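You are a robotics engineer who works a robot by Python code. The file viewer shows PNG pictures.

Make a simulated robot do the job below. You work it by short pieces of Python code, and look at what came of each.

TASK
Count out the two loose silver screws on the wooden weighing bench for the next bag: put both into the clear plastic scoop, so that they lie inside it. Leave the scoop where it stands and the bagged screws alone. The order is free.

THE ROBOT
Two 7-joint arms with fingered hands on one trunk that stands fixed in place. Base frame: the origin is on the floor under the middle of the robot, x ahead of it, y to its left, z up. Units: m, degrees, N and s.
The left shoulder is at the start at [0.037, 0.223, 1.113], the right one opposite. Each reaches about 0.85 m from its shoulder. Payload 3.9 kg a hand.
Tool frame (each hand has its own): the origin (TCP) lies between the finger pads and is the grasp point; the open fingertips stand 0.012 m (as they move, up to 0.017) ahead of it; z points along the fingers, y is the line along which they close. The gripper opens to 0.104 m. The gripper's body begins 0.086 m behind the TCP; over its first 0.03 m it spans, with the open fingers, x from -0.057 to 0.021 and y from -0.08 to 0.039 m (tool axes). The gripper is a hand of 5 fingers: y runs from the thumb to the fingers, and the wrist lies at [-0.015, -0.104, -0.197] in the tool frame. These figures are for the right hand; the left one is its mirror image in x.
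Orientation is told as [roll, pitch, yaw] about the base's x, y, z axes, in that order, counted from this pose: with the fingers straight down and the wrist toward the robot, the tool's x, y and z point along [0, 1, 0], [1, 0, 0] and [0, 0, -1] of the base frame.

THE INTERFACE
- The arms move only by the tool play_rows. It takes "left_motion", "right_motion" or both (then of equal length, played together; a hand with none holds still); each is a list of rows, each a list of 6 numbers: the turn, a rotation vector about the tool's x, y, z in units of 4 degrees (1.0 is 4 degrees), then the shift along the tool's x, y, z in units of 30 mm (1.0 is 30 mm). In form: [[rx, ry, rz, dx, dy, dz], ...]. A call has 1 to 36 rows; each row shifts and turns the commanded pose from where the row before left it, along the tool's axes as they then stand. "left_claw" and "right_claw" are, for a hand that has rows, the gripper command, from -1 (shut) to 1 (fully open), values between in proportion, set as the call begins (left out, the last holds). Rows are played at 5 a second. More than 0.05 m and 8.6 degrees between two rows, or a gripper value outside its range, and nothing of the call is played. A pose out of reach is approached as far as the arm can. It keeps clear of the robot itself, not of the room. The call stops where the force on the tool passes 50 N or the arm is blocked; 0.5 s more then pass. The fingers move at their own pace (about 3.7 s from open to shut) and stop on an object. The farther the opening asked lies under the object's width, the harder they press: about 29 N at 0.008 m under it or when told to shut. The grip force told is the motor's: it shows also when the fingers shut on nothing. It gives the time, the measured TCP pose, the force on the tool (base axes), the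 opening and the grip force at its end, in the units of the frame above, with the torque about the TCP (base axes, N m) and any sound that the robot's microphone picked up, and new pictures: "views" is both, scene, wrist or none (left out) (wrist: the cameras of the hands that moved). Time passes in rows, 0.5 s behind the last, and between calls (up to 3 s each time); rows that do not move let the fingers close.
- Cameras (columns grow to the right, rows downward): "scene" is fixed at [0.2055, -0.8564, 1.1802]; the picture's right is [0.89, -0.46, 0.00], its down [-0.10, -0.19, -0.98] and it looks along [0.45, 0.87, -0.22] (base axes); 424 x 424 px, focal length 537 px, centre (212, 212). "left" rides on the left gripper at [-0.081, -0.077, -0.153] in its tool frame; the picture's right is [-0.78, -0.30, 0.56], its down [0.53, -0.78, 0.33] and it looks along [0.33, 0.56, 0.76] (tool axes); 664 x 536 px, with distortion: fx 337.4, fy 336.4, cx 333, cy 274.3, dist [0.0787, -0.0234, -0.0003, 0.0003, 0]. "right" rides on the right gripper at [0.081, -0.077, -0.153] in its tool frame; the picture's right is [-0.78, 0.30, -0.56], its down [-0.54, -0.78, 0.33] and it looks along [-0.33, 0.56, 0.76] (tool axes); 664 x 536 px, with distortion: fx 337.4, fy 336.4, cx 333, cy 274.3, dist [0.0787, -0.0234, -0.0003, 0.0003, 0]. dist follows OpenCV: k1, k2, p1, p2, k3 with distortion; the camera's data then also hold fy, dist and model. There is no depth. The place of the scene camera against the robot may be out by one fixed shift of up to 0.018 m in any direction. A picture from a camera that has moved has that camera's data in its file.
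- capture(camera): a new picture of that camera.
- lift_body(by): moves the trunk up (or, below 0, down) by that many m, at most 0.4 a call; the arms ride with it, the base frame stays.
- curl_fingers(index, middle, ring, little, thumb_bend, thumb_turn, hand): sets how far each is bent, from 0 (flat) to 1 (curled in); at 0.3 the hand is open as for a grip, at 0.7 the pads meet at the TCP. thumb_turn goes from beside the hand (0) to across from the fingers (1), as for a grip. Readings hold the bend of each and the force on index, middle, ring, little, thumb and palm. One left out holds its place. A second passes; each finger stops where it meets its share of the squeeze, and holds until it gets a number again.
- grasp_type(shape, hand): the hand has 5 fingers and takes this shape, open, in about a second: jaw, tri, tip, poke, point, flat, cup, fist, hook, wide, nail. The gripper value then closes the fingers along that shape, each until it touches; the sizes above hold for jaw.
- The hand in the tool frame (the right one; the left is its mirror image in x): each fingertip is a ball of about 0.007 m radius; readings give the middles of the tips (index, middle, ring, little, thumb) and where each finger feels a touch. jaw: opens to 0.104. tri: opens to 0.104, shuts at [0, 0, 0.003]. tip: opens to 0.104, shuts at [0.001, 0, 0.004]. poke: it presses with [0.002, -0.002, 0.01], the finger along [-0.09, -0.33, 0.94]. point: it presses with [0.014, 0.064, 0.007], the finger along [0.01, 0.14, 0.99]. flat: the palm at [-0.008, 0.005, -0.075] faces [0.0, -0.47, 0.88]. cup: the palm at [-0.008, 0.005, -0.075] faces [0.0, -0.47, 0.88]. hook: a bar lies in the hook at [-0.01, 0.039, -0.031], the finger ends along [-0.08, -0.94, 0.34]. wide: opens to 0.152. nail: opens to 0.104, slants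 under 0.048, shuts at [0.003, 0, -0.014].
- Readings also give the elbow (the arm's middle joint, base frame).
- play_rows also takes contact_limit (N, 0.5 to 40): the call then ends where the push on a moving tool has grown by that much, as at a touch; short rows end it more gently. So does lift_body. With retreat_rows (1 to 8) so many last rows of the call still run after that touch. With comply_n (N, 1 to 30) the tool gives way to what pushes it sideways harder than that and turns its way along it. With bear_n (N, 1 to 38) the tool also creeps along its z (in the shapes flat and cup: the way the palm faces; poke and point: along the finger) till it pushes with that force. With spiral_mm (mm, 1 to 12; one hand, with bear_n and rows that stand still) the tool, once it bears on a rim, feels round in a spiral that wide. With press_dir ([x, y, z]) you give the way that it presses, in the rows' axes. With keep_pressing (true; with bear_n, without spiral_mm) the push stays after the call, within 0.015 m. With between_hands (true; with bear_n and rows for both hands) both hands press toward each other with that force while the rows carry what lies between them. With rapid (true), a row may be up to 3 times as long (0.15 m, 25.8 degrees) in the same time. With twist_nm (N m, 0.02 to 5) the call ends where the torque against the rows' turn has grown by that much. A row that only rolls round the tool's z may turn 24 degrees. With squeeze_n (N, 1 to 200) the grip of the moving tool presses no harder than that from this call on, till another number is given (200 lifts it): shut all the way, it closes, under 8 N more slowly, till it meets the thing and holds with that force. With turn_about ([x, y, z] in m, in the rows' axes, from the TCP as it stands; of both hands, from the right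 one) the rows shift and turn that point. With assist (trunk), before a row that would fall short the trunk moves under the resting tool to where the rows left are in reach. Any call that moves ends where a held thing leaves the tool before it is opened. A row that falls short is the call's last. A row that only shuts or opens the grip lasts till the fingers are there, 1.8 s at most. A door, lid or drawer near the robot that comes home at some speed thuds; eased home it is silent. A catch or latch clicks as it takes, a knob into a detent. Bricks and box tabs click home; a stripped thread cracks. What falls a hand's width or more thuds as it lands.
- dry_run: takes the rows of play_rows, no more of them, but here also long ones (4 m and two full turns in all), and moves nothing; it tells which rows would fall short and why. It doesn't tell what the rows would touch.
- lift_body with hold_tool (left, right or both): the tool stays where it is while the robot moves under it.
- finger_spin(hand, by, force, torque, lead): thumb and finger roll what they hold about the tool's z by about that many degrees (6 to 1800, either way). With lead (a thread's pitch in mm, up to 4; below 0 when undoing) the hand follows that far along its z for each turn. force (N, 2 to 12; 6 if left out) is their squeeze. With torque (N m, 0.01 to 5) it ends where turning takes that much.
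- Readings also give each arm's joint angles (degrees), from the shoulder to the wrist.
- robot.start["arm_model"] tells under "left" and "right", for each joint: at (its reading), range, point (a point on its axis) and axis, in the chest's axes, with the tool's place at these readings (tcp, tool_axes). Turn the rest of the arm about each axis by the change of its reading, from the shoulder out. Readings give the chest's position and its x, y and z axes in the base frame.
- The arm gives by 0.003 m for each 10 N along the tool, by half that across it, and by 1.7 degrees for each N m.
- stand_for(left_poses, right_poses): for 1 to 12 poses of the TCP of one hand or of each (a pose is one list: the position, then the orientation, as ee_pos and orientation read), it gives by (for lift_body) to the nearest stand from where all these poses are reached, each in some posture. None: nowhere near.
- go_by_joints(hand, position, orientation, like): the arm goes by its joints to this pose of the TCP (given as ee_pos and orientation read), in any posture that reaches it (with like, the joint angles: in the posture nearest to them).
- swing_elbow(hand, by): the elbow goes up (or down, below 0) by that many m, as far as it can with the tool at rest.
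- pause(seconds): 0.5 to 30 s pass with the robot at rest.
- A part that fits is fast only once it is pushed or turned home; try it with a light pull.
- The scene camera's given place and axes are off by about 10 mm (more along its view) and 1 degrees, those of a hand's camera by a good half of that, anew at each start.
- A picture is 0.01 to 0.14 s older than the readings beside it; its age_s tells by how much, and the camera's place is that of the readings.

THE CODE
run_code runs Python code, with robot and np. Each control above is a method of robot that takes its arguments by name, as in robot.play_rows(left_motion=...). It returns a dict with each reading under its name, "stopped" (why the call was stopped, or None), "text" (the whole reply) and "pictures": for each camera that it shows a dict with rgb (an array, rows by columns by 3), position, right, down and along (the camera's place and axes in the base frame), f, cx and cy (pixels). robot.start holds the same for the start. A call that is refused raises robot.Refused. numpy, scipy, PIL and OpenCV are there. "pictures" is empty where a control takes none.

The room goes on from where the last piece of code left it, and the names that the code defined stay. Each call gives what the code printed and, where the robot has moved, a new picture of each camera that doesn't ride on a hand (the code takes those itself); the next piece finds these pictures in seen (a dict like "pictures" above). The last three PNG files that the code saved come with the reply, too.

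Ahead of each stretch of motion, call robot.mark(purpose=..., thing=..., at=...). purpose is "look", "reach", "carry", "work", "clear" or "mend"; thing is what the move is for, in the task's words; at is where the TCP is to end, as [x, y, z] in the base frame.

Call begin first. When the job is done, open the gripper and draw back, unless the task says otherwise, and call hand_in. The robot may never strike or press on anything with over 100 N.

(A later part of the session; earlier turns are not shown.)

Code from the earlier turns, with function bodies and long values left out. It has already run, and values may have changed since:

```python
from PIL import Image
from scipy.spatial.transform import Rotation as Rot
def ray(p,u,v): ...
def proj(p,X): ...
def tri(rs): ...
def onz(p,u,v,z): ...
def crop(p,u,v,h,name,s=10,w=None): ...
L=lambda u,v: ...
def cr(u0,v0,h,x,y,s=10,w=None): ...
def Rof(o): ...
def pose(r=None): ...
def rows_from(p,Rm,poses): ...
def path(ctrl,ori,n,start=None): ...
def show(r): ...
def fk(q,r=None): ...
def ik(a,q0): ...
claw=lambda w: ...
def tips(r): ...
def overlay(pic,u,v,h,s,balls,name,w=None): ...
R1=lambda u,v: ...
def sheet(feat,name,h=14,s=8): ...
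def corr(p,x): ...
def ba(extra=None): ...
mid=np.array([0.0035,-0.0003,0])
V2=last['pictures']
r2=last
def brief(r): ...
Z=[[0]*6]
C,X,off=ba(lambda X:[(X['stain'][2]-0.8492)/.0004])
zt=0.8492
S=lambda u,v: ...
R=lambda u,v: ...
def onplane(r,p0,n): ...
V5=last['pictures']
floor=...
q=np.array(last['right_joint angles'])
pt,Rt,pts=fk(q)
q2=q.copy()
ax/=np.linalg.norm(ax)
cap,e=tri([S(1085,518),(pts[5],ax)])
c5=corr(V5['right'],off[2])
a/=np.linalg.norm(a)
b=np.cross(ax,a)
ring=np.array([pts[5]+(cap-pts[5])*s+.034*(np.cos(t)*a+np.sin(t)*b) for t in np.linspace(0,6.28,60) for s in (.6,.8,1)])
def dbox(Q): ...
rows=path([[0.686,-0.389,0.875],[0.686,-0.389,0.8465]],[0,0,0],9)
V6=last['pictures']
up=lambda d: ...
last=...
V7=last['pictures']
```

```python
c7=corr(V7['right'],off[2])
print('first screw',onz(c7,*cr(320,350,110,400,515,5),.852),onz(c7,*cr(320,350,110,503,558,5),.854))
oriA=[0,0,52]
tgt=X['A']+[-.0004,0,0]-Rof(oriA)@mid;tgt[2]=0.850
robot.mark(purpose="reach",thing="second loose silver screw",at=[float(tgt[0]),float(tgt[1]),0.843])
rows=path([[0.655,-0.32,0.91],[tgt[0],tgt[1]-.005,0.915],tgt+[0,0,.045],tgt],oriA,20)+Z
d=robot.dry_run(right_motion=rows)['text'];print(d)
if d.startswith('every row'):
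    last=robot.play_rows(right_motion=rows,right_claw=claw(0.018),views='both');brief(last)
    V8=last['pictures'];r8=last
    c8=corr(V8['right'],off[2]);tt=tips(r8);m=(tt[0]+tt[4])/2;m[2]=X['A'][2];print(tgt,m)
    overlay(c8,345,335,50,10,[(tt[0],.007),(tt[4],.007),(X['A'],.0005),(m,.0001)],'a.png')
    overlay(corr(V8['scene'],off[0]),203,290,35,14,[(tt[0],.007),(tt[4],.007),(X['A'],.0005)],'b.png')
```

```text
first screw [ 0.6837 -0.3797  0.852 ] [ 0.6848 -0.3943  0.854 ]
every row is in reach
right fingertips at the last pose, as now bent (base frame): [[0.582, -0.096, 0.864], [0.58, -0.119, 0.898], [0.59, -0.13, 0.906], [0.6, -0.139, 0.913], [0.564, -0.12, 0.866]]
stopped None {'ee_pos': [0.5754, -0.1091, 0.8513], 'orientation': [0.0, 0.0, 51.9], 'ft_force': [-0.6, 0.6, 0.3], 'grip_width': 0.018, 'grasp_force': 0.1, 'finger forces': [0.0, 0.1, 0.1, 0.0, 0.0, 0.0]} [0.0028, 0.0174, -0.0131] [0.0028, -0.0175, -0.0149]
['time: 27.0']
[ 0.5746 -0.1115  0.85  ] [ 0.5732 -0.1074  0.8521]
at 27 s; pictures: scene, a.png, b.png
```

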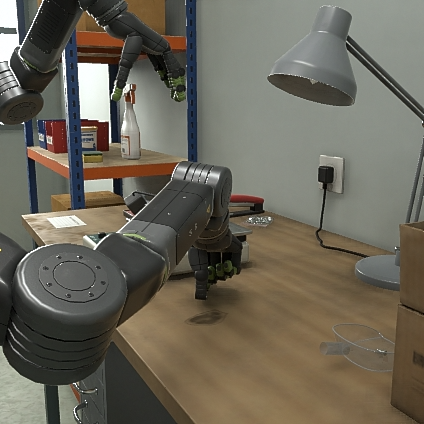

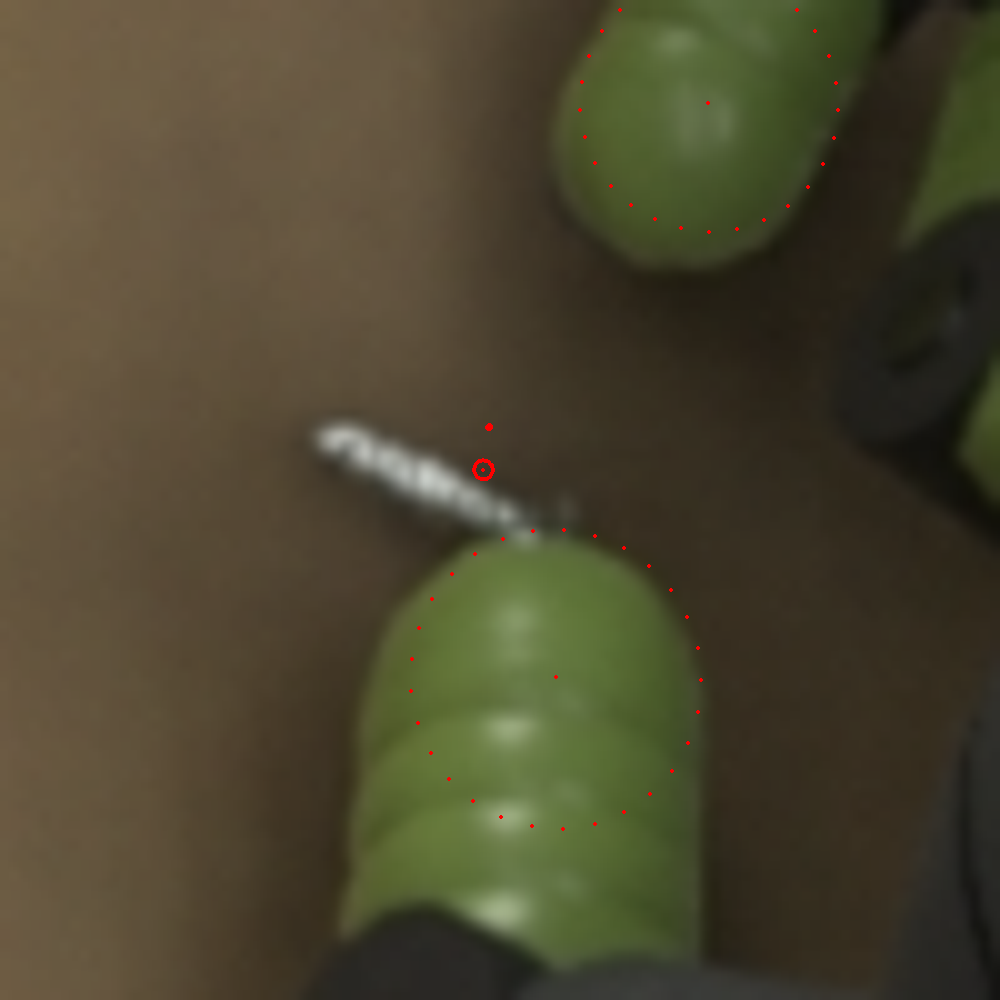

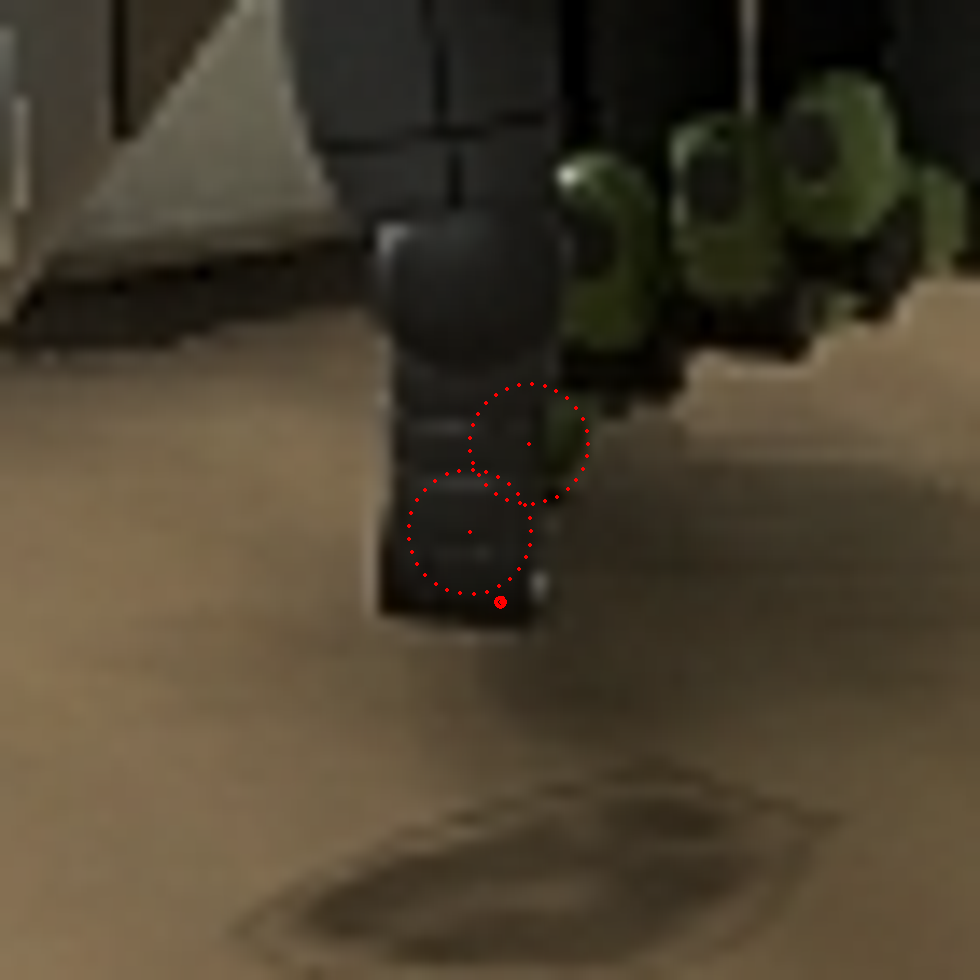

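```python
def intool(V,r,a,b):
    c=corr(V['right'],off[2]);p,Rm=pose(r)
    t=Rm.T@(onz(c,*cr(345,335,50,*a),.8503)-p);h=Rm.T@(onz(c,*cr(345,335,50,*b),.8525)-p)
    print(t,h,(t+h)/2,np.degrees(np.arctan2(*(t-h)[1::-1])), Rm.T@(V['right']['position']-p))
    return (t+h)/2
mb=intool(V2,r2,(388,392),(620,513));ma=intool(V8,r8,(315,432),(550,540))
print(ma-mb)
```

```text
[ 0.0085  0.0005 -0.0016] [-0.0061  0.0006 -0.0038] [ 0.0012  0.0006 -0.0027] -0.3904184820417477 [ 0.0794 -0.0765 -0.1533]
[ 0.0117 -0.0049  0.001 ] [-0.0027 -0.0042 -0.0012] [ 0.0045 -0.0045 -0.0001] -2.8641433806922247 [ 0.08   -0.0786 -0.1534]
[ 0.0033 -0.0051  0.0026]
at 27 s; pictures: none, as the robot has not moved
```

```python
st=[0,0,-0.2,0.001/.03,-0.00125/.03,0.0015/.03]
last=robot.play_rows(right_motion=[st,st]+Z*5,bear_n=3);brief(last)
if last['right_finger forces'][0]+last['right_finger forces'][4]>0.8 and last['right_ee_pos'][2]<0.8455:
    last=robot.play_rows(right_motion=Z*6,right_claw=-1,squeeze_n=5,bear_n=3,views='both');brief(last)
    V9=last['pictures'];r9=last
    crop(V9['right'],345,335,50,'a.png',10)
else:
    crop(robot.capture(camera='right')['pictures']['right'],345,335,50,'a.png',10)
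```

```text
stopped None {'ee_pos': [0.572, -0.1103, 0.843], 'orientation': [0.3, -0.1, 53.3], 'ft_force': [0.0, -0.2, 3.0], 'grip_width': 0.0186, 'grasp_force': 0.0, 'finger forces': [2.2, 0.1, 0.0, 0.1, 1.3, 0.0]} [0.003, 0.0158, -0.0131] [0.0028, -0.0175, -0.0149]
['time: 28.6', 'right_touch: [[0.0064, 0.014, -0.0065], -, -, -, [0.0017, -0.0157, -0.0076]]']
stopped None {'ee_pos': [0.5718, -0.11, 0.8434], 'orientation': [0.3, -0.1, 53.3], 'ft_force': [1.2, 0.0, 3.0], 'grip_width': 0.0, 'grasp_force': 5.2, 'finger forces': [7.1, 0.0, 0.0, 0.1, 4.1, 0.1]} [0.0049, 0.0048, -0.0145] [0.0024, -0.0084, -0.0149]
['time: 31.2', 'right_touch: [[0.0053, 0.0035, -0.0078], -, -, -, [0.0017, -0.0031, -0.0088]]']
at 31 s; pictures: scene, a.png
```

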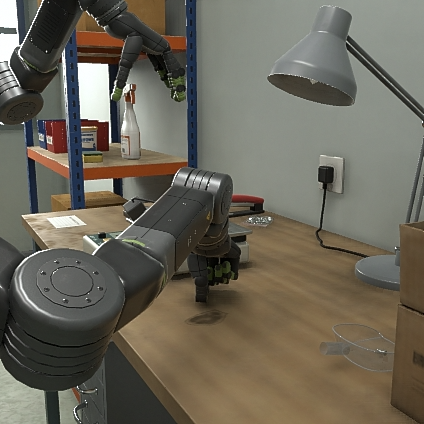

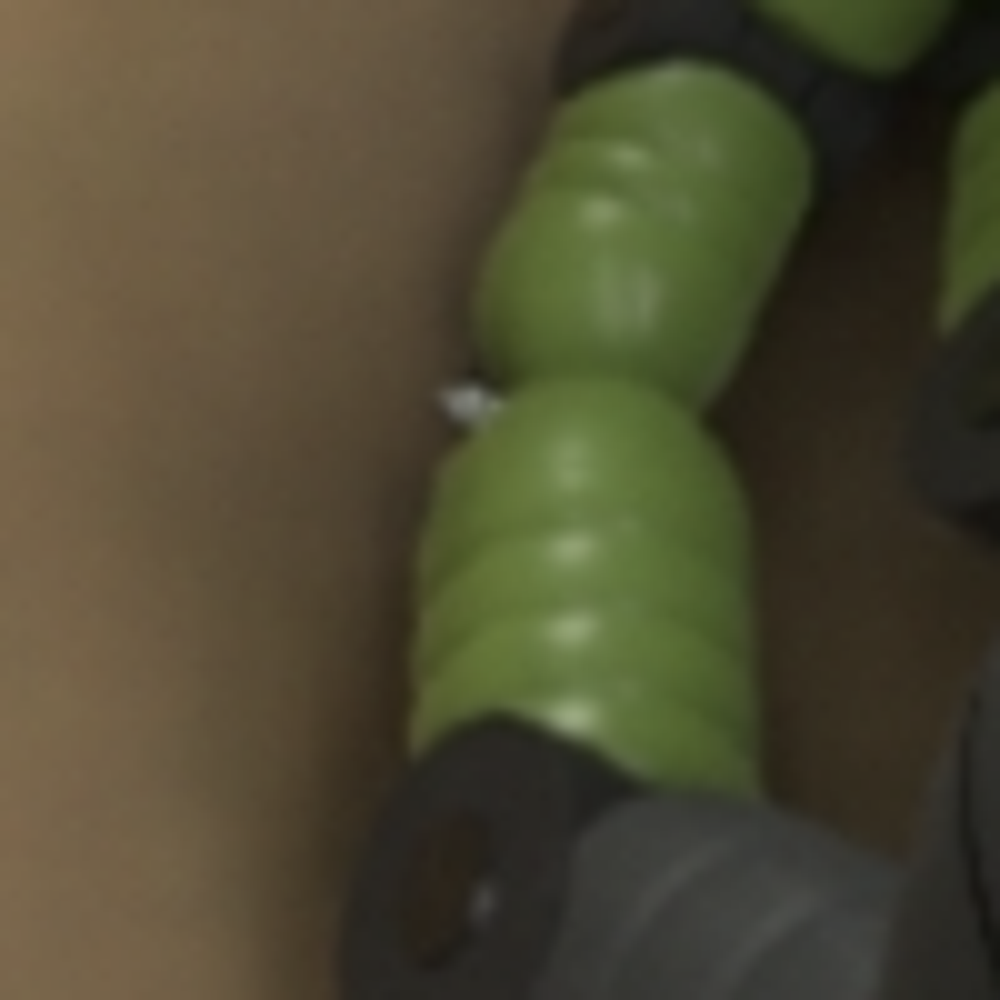

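```python
robot.mark(purpose="carry",thing="second silver screw to the clear plastic scoop",at=[0.687,-0.371,0.8465])
last=robot.play_rows(right_motion=[up(.008)]*5,views='both');brief(last)
V10=last['pictures']
crop(V10['right'],335,335,70,'a.png',7);crop(V10['scene'],203,285,35,'b.png',14)
```

```text
stopped None {'ee_pos': [0.5724, -0.1106, 0.8827], 'orientation': [0.3, 0.0, 53.3], 'ft_force': [-0.6, -0.5, -0.4], 'grip_width': 0.0, 'grasp_force': 4.9, 'finger forces': [4.3, 0.1, 0.0, 0.0, 4.0, 0.1]} [0.0051, 0.0041, -0.0141] [0.0024, -0.0084, -0.0149]
['time: 32.7', 'right_touch: [[0.0021, -0.0016, -0.0081], -, -, -, [0.0018, -0.0038, -0.0091]]']
at 33 s; pictures: scene, a.png, b.png
```

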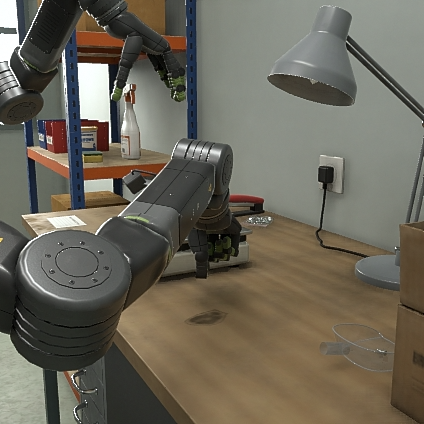

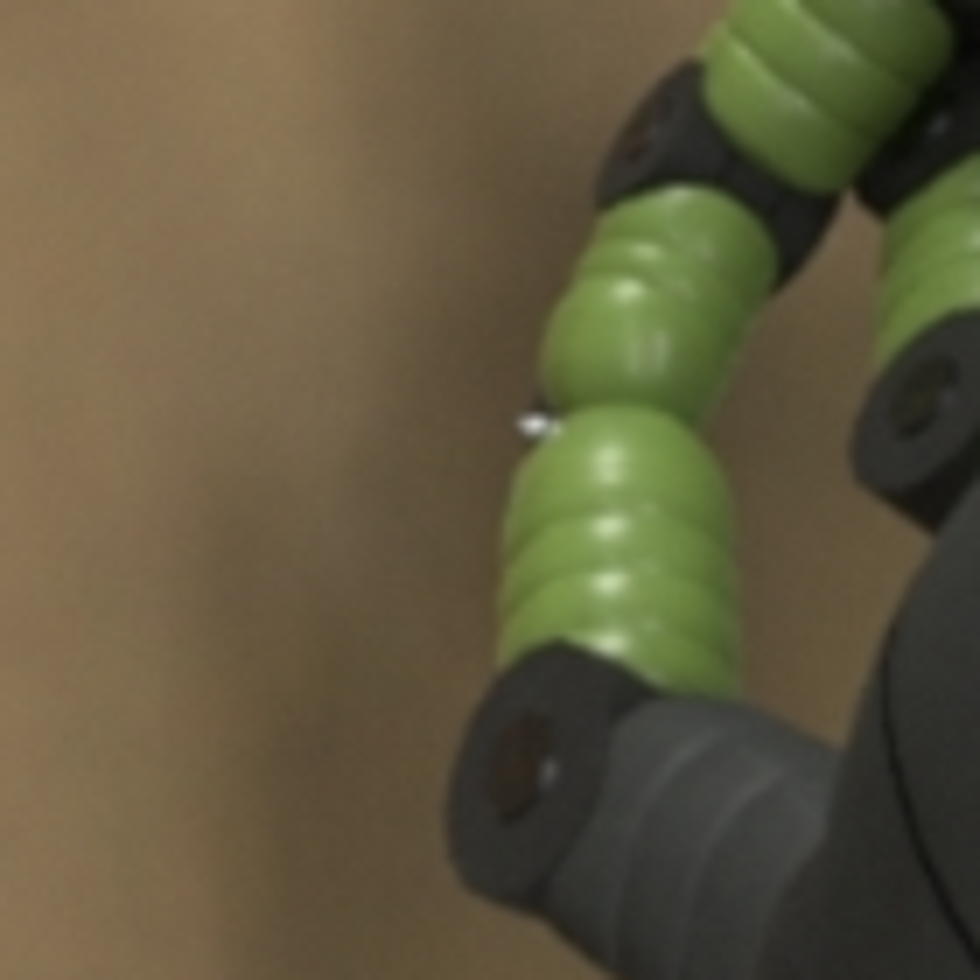

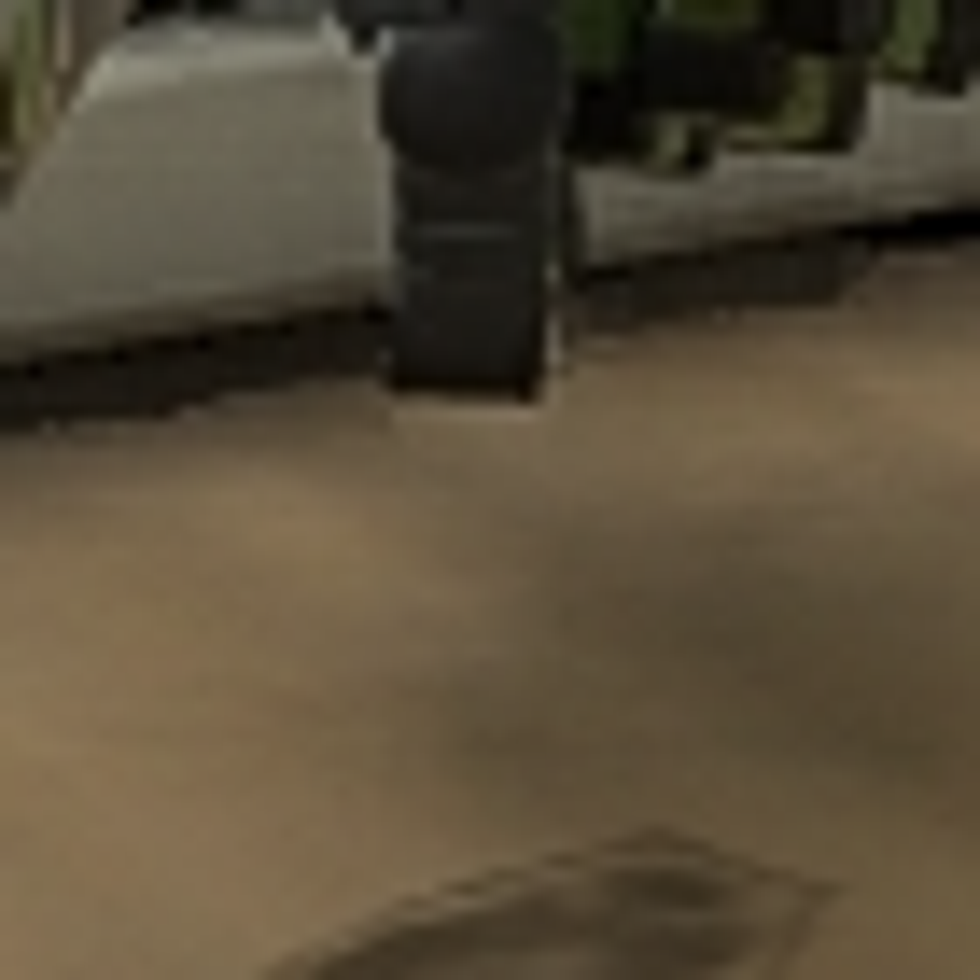

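```python
rows=path([[0.595,-0.17,0.91],[0.682,-0.355,0.92],[0.688,-0.371,0.885]],[0,0,8],16)
last=robot.play_rows(right_motion=rows,views='both');brief(last)
V11=last['pictures']
p,Rm=pose();m=p+Rm@[.003,-.002,0];m[2]=.853;k=p+Rm@[.003,-.044,0];k[2]=.851
overlay(corr(V11['right'],off[2]),330,350,110,5,[(f,.0005) for f in floor]+[(m,.002),(k,.001)],'a.png')
```

```text
stopped None {'ee_pos': [0.6879, -0.3711, 0.8854], 'orientation': [0.0, -0.3, 8.3], 'ft_force': [0.0, -0.3, 0.5], 'grip_width': 0.0, 'grasp_force': 4.8, 'finger forces': [4.9, 0.0, 0.1, 0.0, 4.7, 0.0]} [0.0034, 0.0038, -0.0145] [0.0024, -0.0084, -0.0149]
['time: 36.3', 'right_touch: [[0.0019, 0.0, -0.0094], -, -, -, [0.0016, -0.0035, -0.0093]]']
at 36 s; pictures: scene, a.png
```

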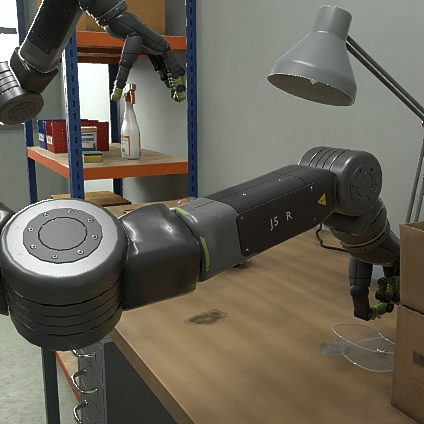

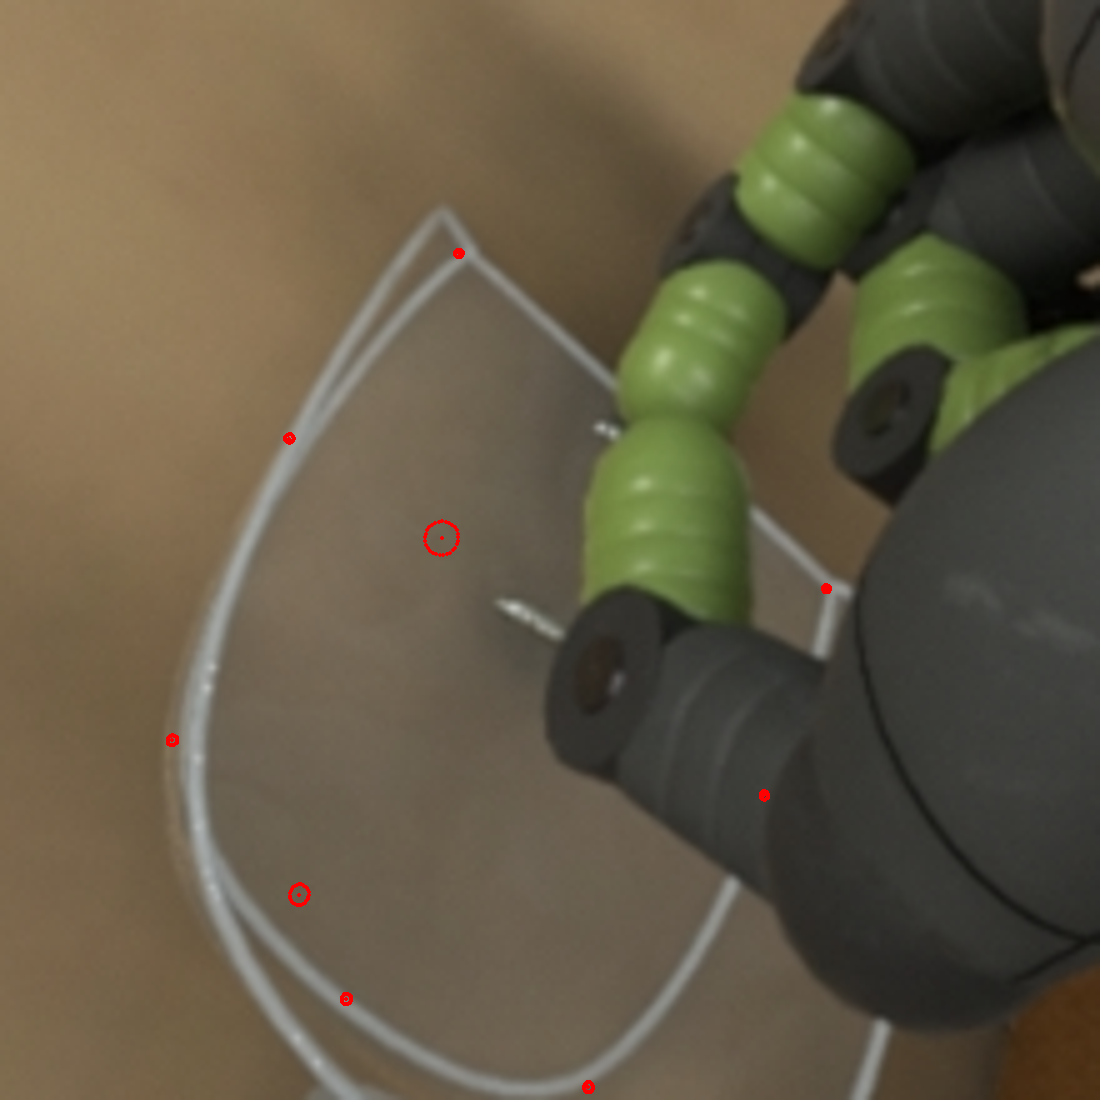

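```python
rows=path([[0.6865,-0.371,0.8462]],[0,0,8],8)
last=robot.play_rows(right_motion=rows,contact_limit=2,views='both');brief(last)
V12=last['pictures']
overlay(corr(V12['right'],off[2]),360,380,130,4,[(f,.0005) for f in floor],'a.png')
crop(V12['scene'],362,335,45,'b.png',10,60)
```

```text
stopped None {'ee_pos': [0.687, -0.3729, 0.8448], 'orientation': [0.3, 0.2, 7.7], 'ft_force': [-0.9, 0.1, -0.3], 'grip_width': 0.0, 'grasp_force': 4.9, 'finger forces': [5.0, 0.1, 0.0, 0.0, 4.6, 0.0]} [0.0034, 0.0038, -0.0145] [0.0024, -0.0084, -0.0149]
['time: 38.4', 'right_touch: [[0.0009, -0.0015, -0.0087], -, -, -, [0.0018, -0.003, -0.0087]]']
at 38 s; pictures: scene, a.png, b.png
```

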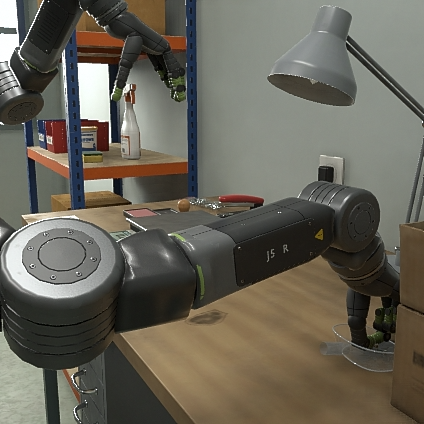

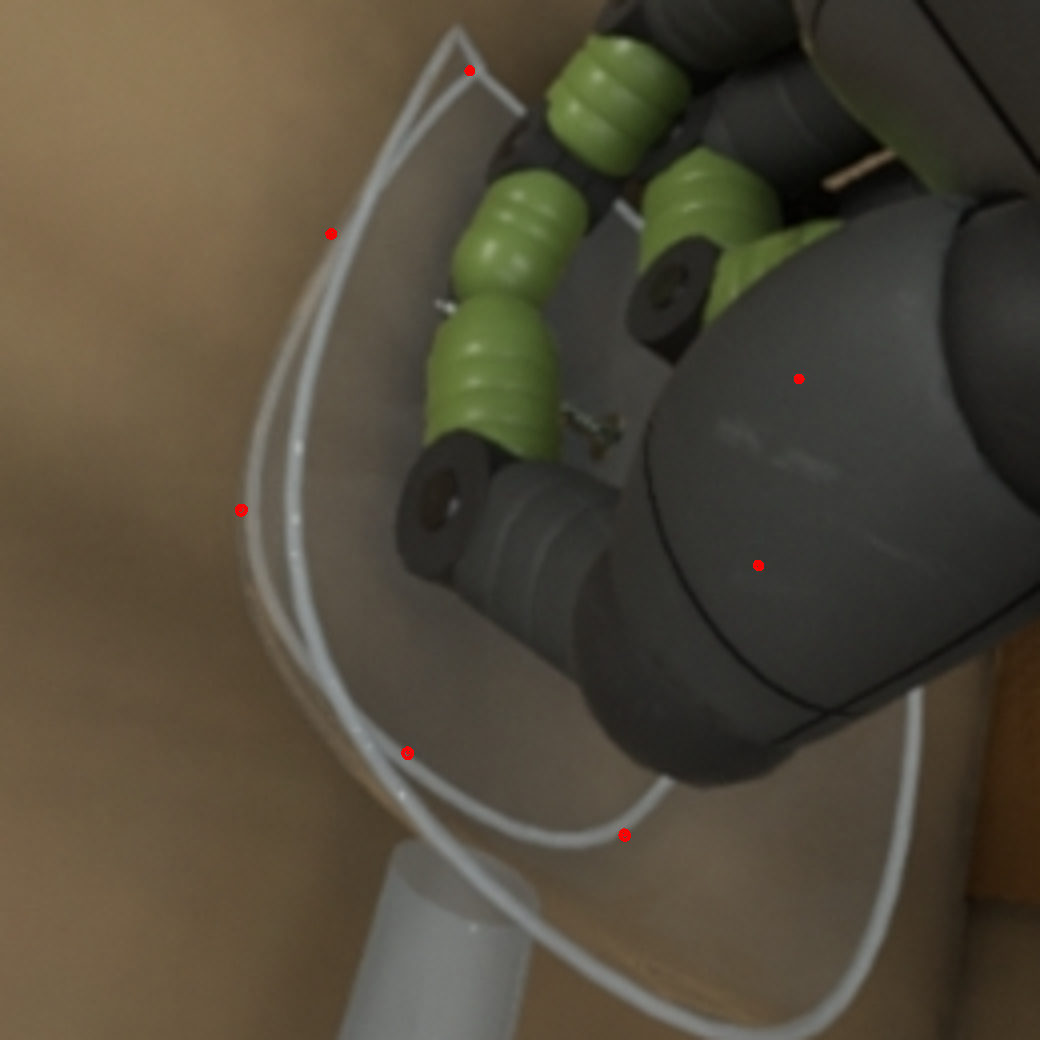

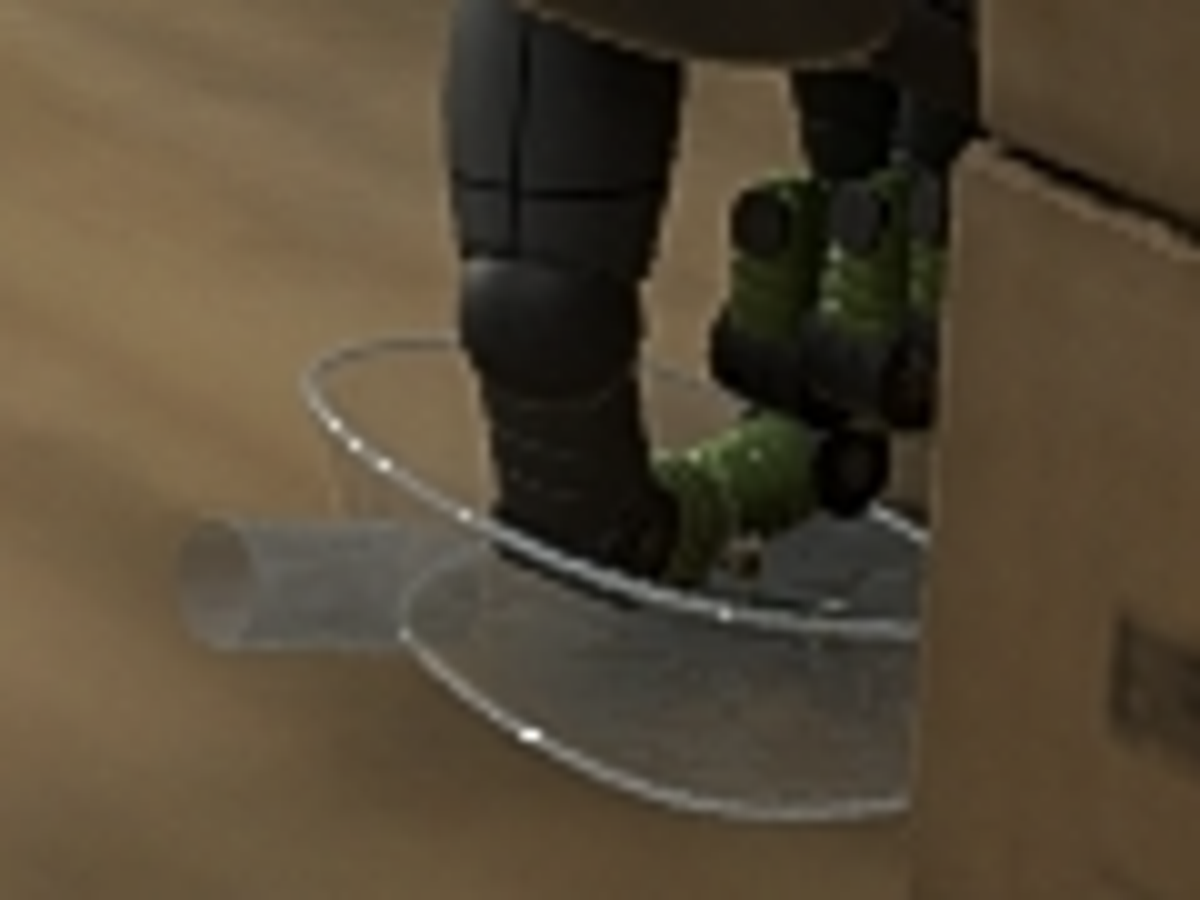

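```python
robot.mark(purpose="clear",thing="second silver screw in the clear plastic scoop",at=[0.687,-0.372,0.905])
last=robot.play_rows(right_motion=[up(d) for d in (.0005,.0005,.0005,.001,.003,.007,.012,.015,.013,.008)],right_claw=claw(0.014),views='both');brief(last)
V13=last['pictures']
overlay(corr(V13['right'],off[2]),320,350,110,5,[(f,.0005) for f in floor],'a.png')
crop(V13['scene'],362,335,45,'b.png',10,60)
```

```text
stopped None {'ee_pos': [0.6883, -0.3721, 0.9048], 'orientation': [0.3, 0.2, 7.7], 'ft_force': [0.2, -0.4, -0.1], 'grip_width': 0.0139, 'grasp_force': 0.0, 'finger forces': [0.0, 0.0, 0.0, 0.1, 0.1, 0.0]} [0.0031, 0.0139, -0.0129] [0.0023, -0.0149, -0.0153]
['time: 41.6']
at 42 s; pictures: scene, a.png, b.png
```

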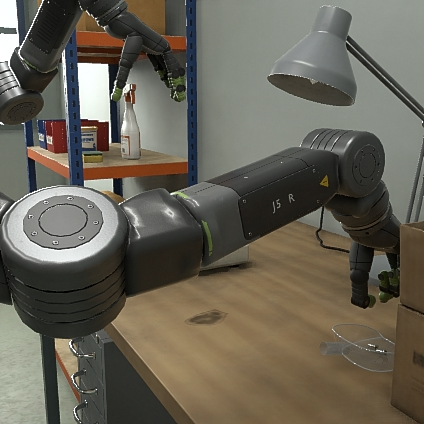

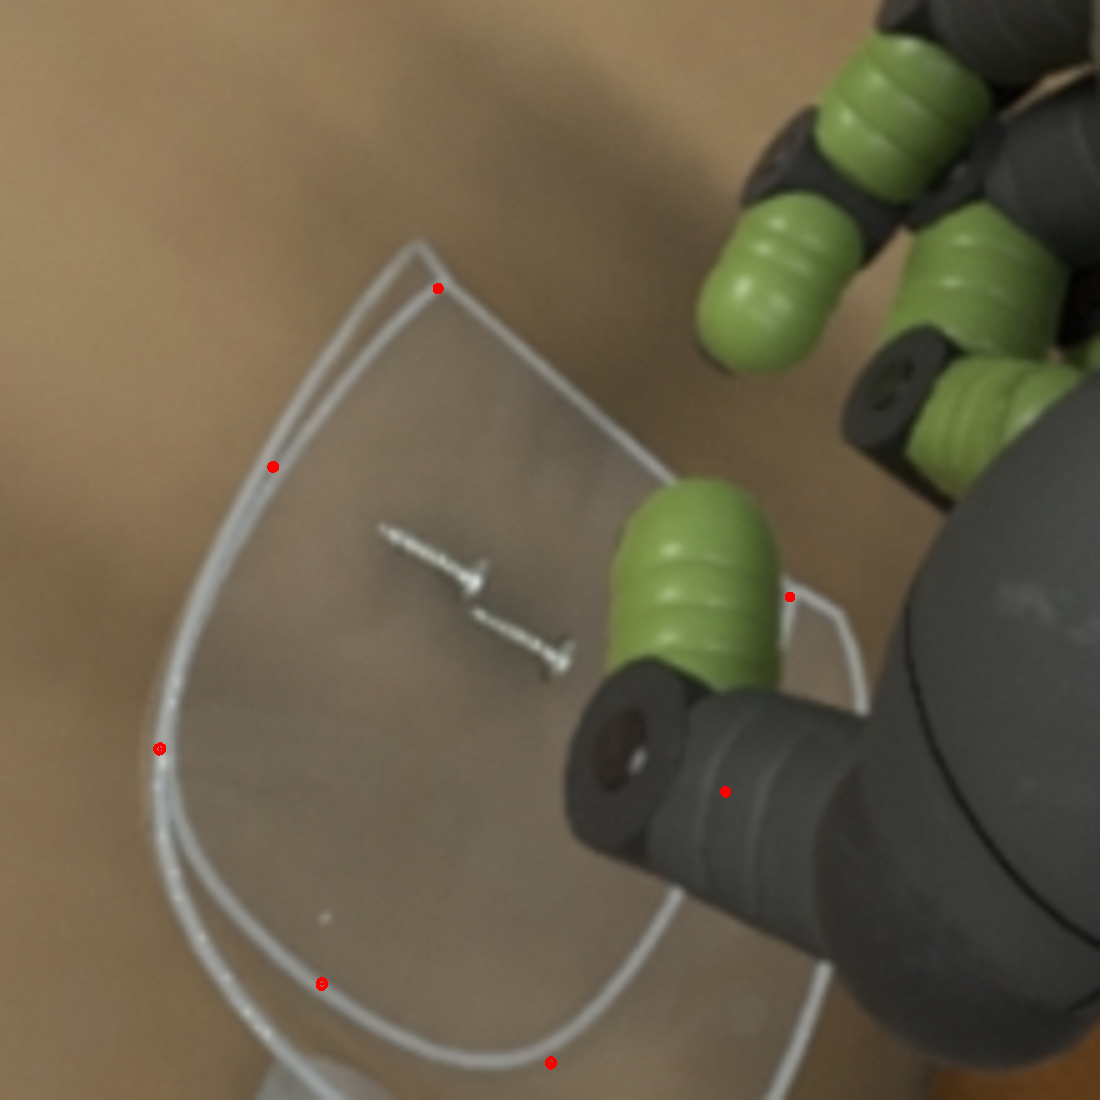

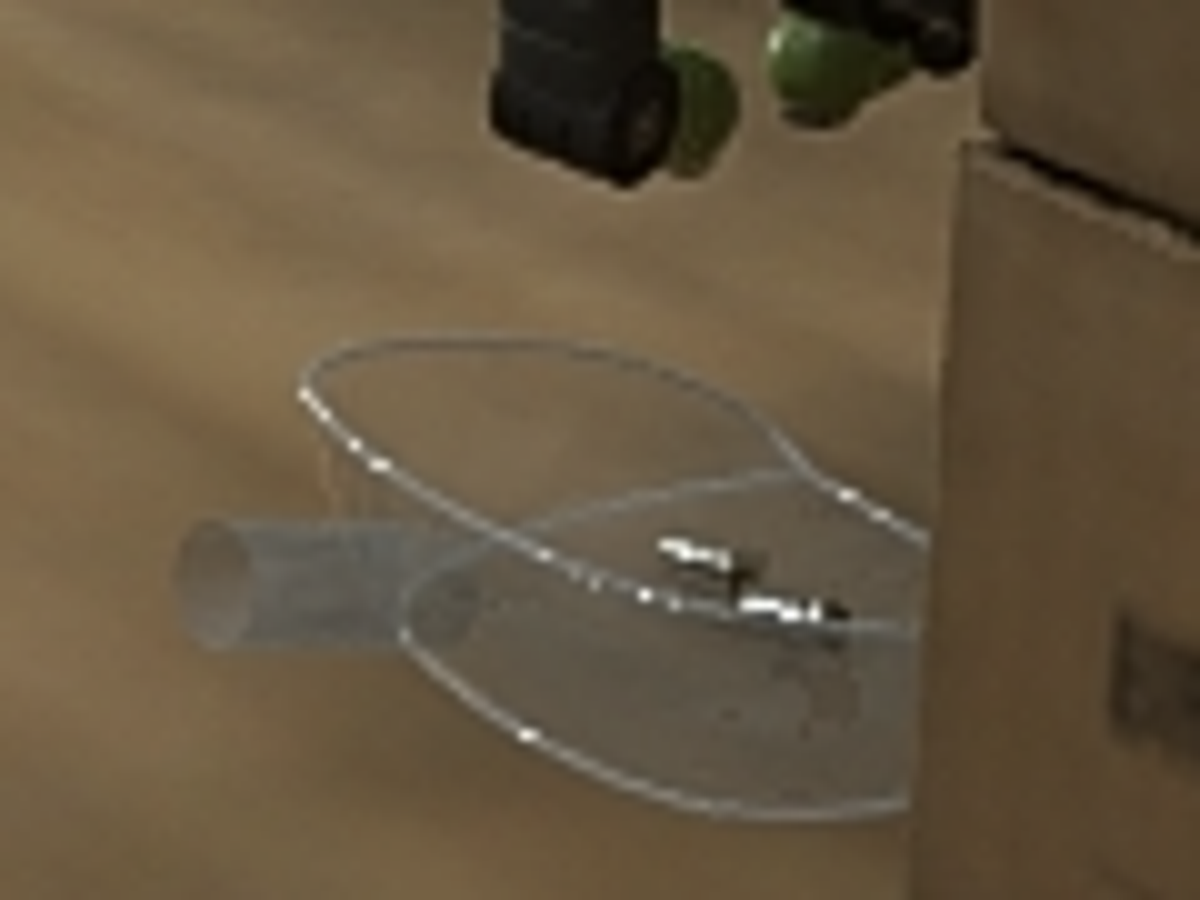

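```python
robot.mark(purpose="clear",thing="clear plastic scoop with both screws",at=[0.50,-0.355,1.02])
rows=path([[0.65,-0.365,0.965],[0.50,-0.355,1.02]],[0,0,6],15)
d=robot.dry_run(right_motion=rows)['text'];print(d)
if d.startswith('every row'):
    last=robot.play_rows(right_motion=rows,right_claw=1,views='both');brief(last)
    V14=last['pictures']
    Image.fromarray(V14['right']['rgb']).resize((1328,1072),Image.LANCZOS).save('a.png')
    crop(V14['scene'],362,345,45,'b.png',10,60)
```

```text
every row is in reach
right fingertips at the last pose, as now bent (base frame): [[0.513, -0.35, 1.033], [0.496, -0.362, 1.068], [0.495, -0.38, 1.075], [0.495, -0.391, 1.083], [0.484, -0.354, 1.035]]
stopped None {'ee_pos': [0.4999, -0.3542, 1.0209], 'orientation': [-0.3, -0.2, 6.1], 'ft_force': [-0.7, -0.8, -0.5], 'grip_width': 0.0983, 'grasp_force': 0.1, 'finger forces': [0.0, 0.0, 0.0, 0.1, 0.0, 0.0]} [0.0002, 0.0586, 0.0019] [-0.0003, -0.0589, 0.0027]
['time: 44.9']
at 45 s; pictures: scene, a.png, b.png
```

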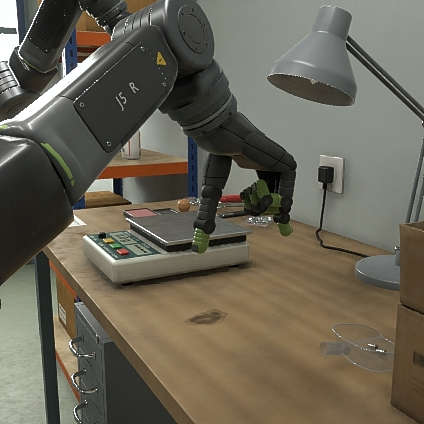

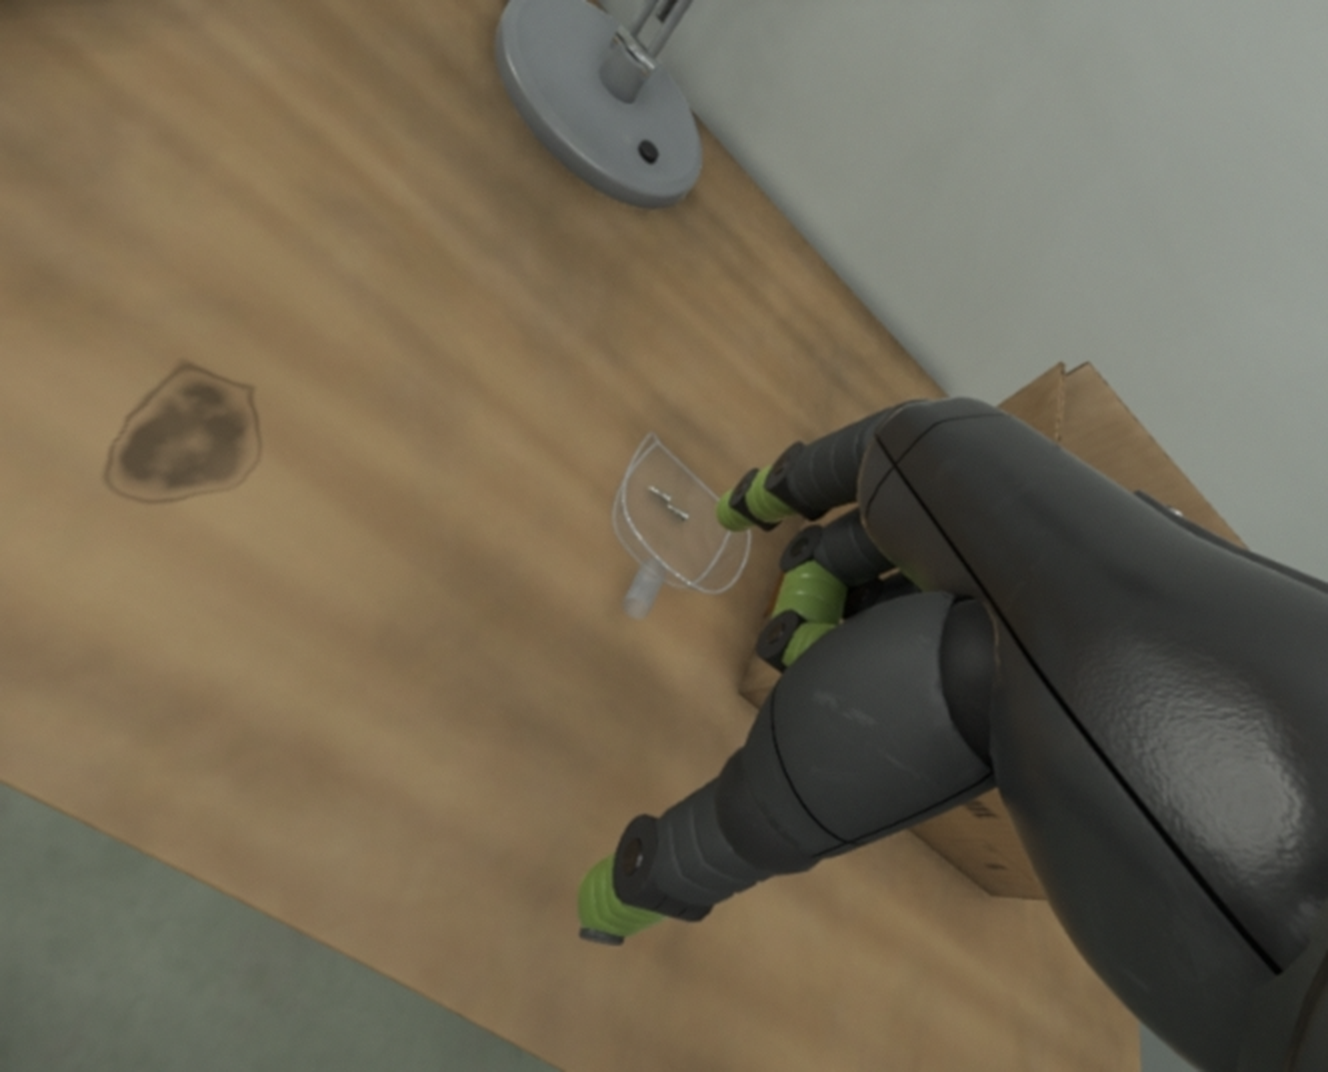

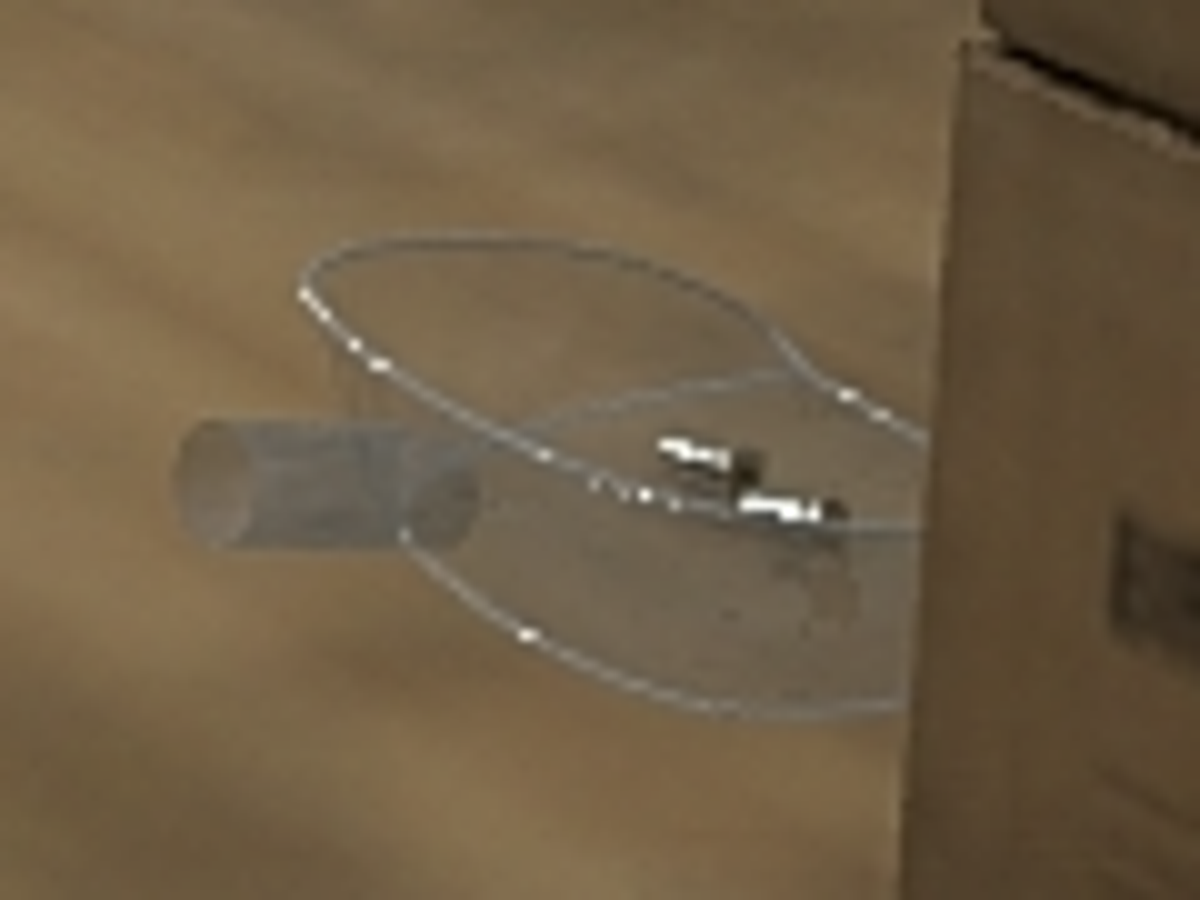

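Request:
hand_in()

```text
Handed in.
```

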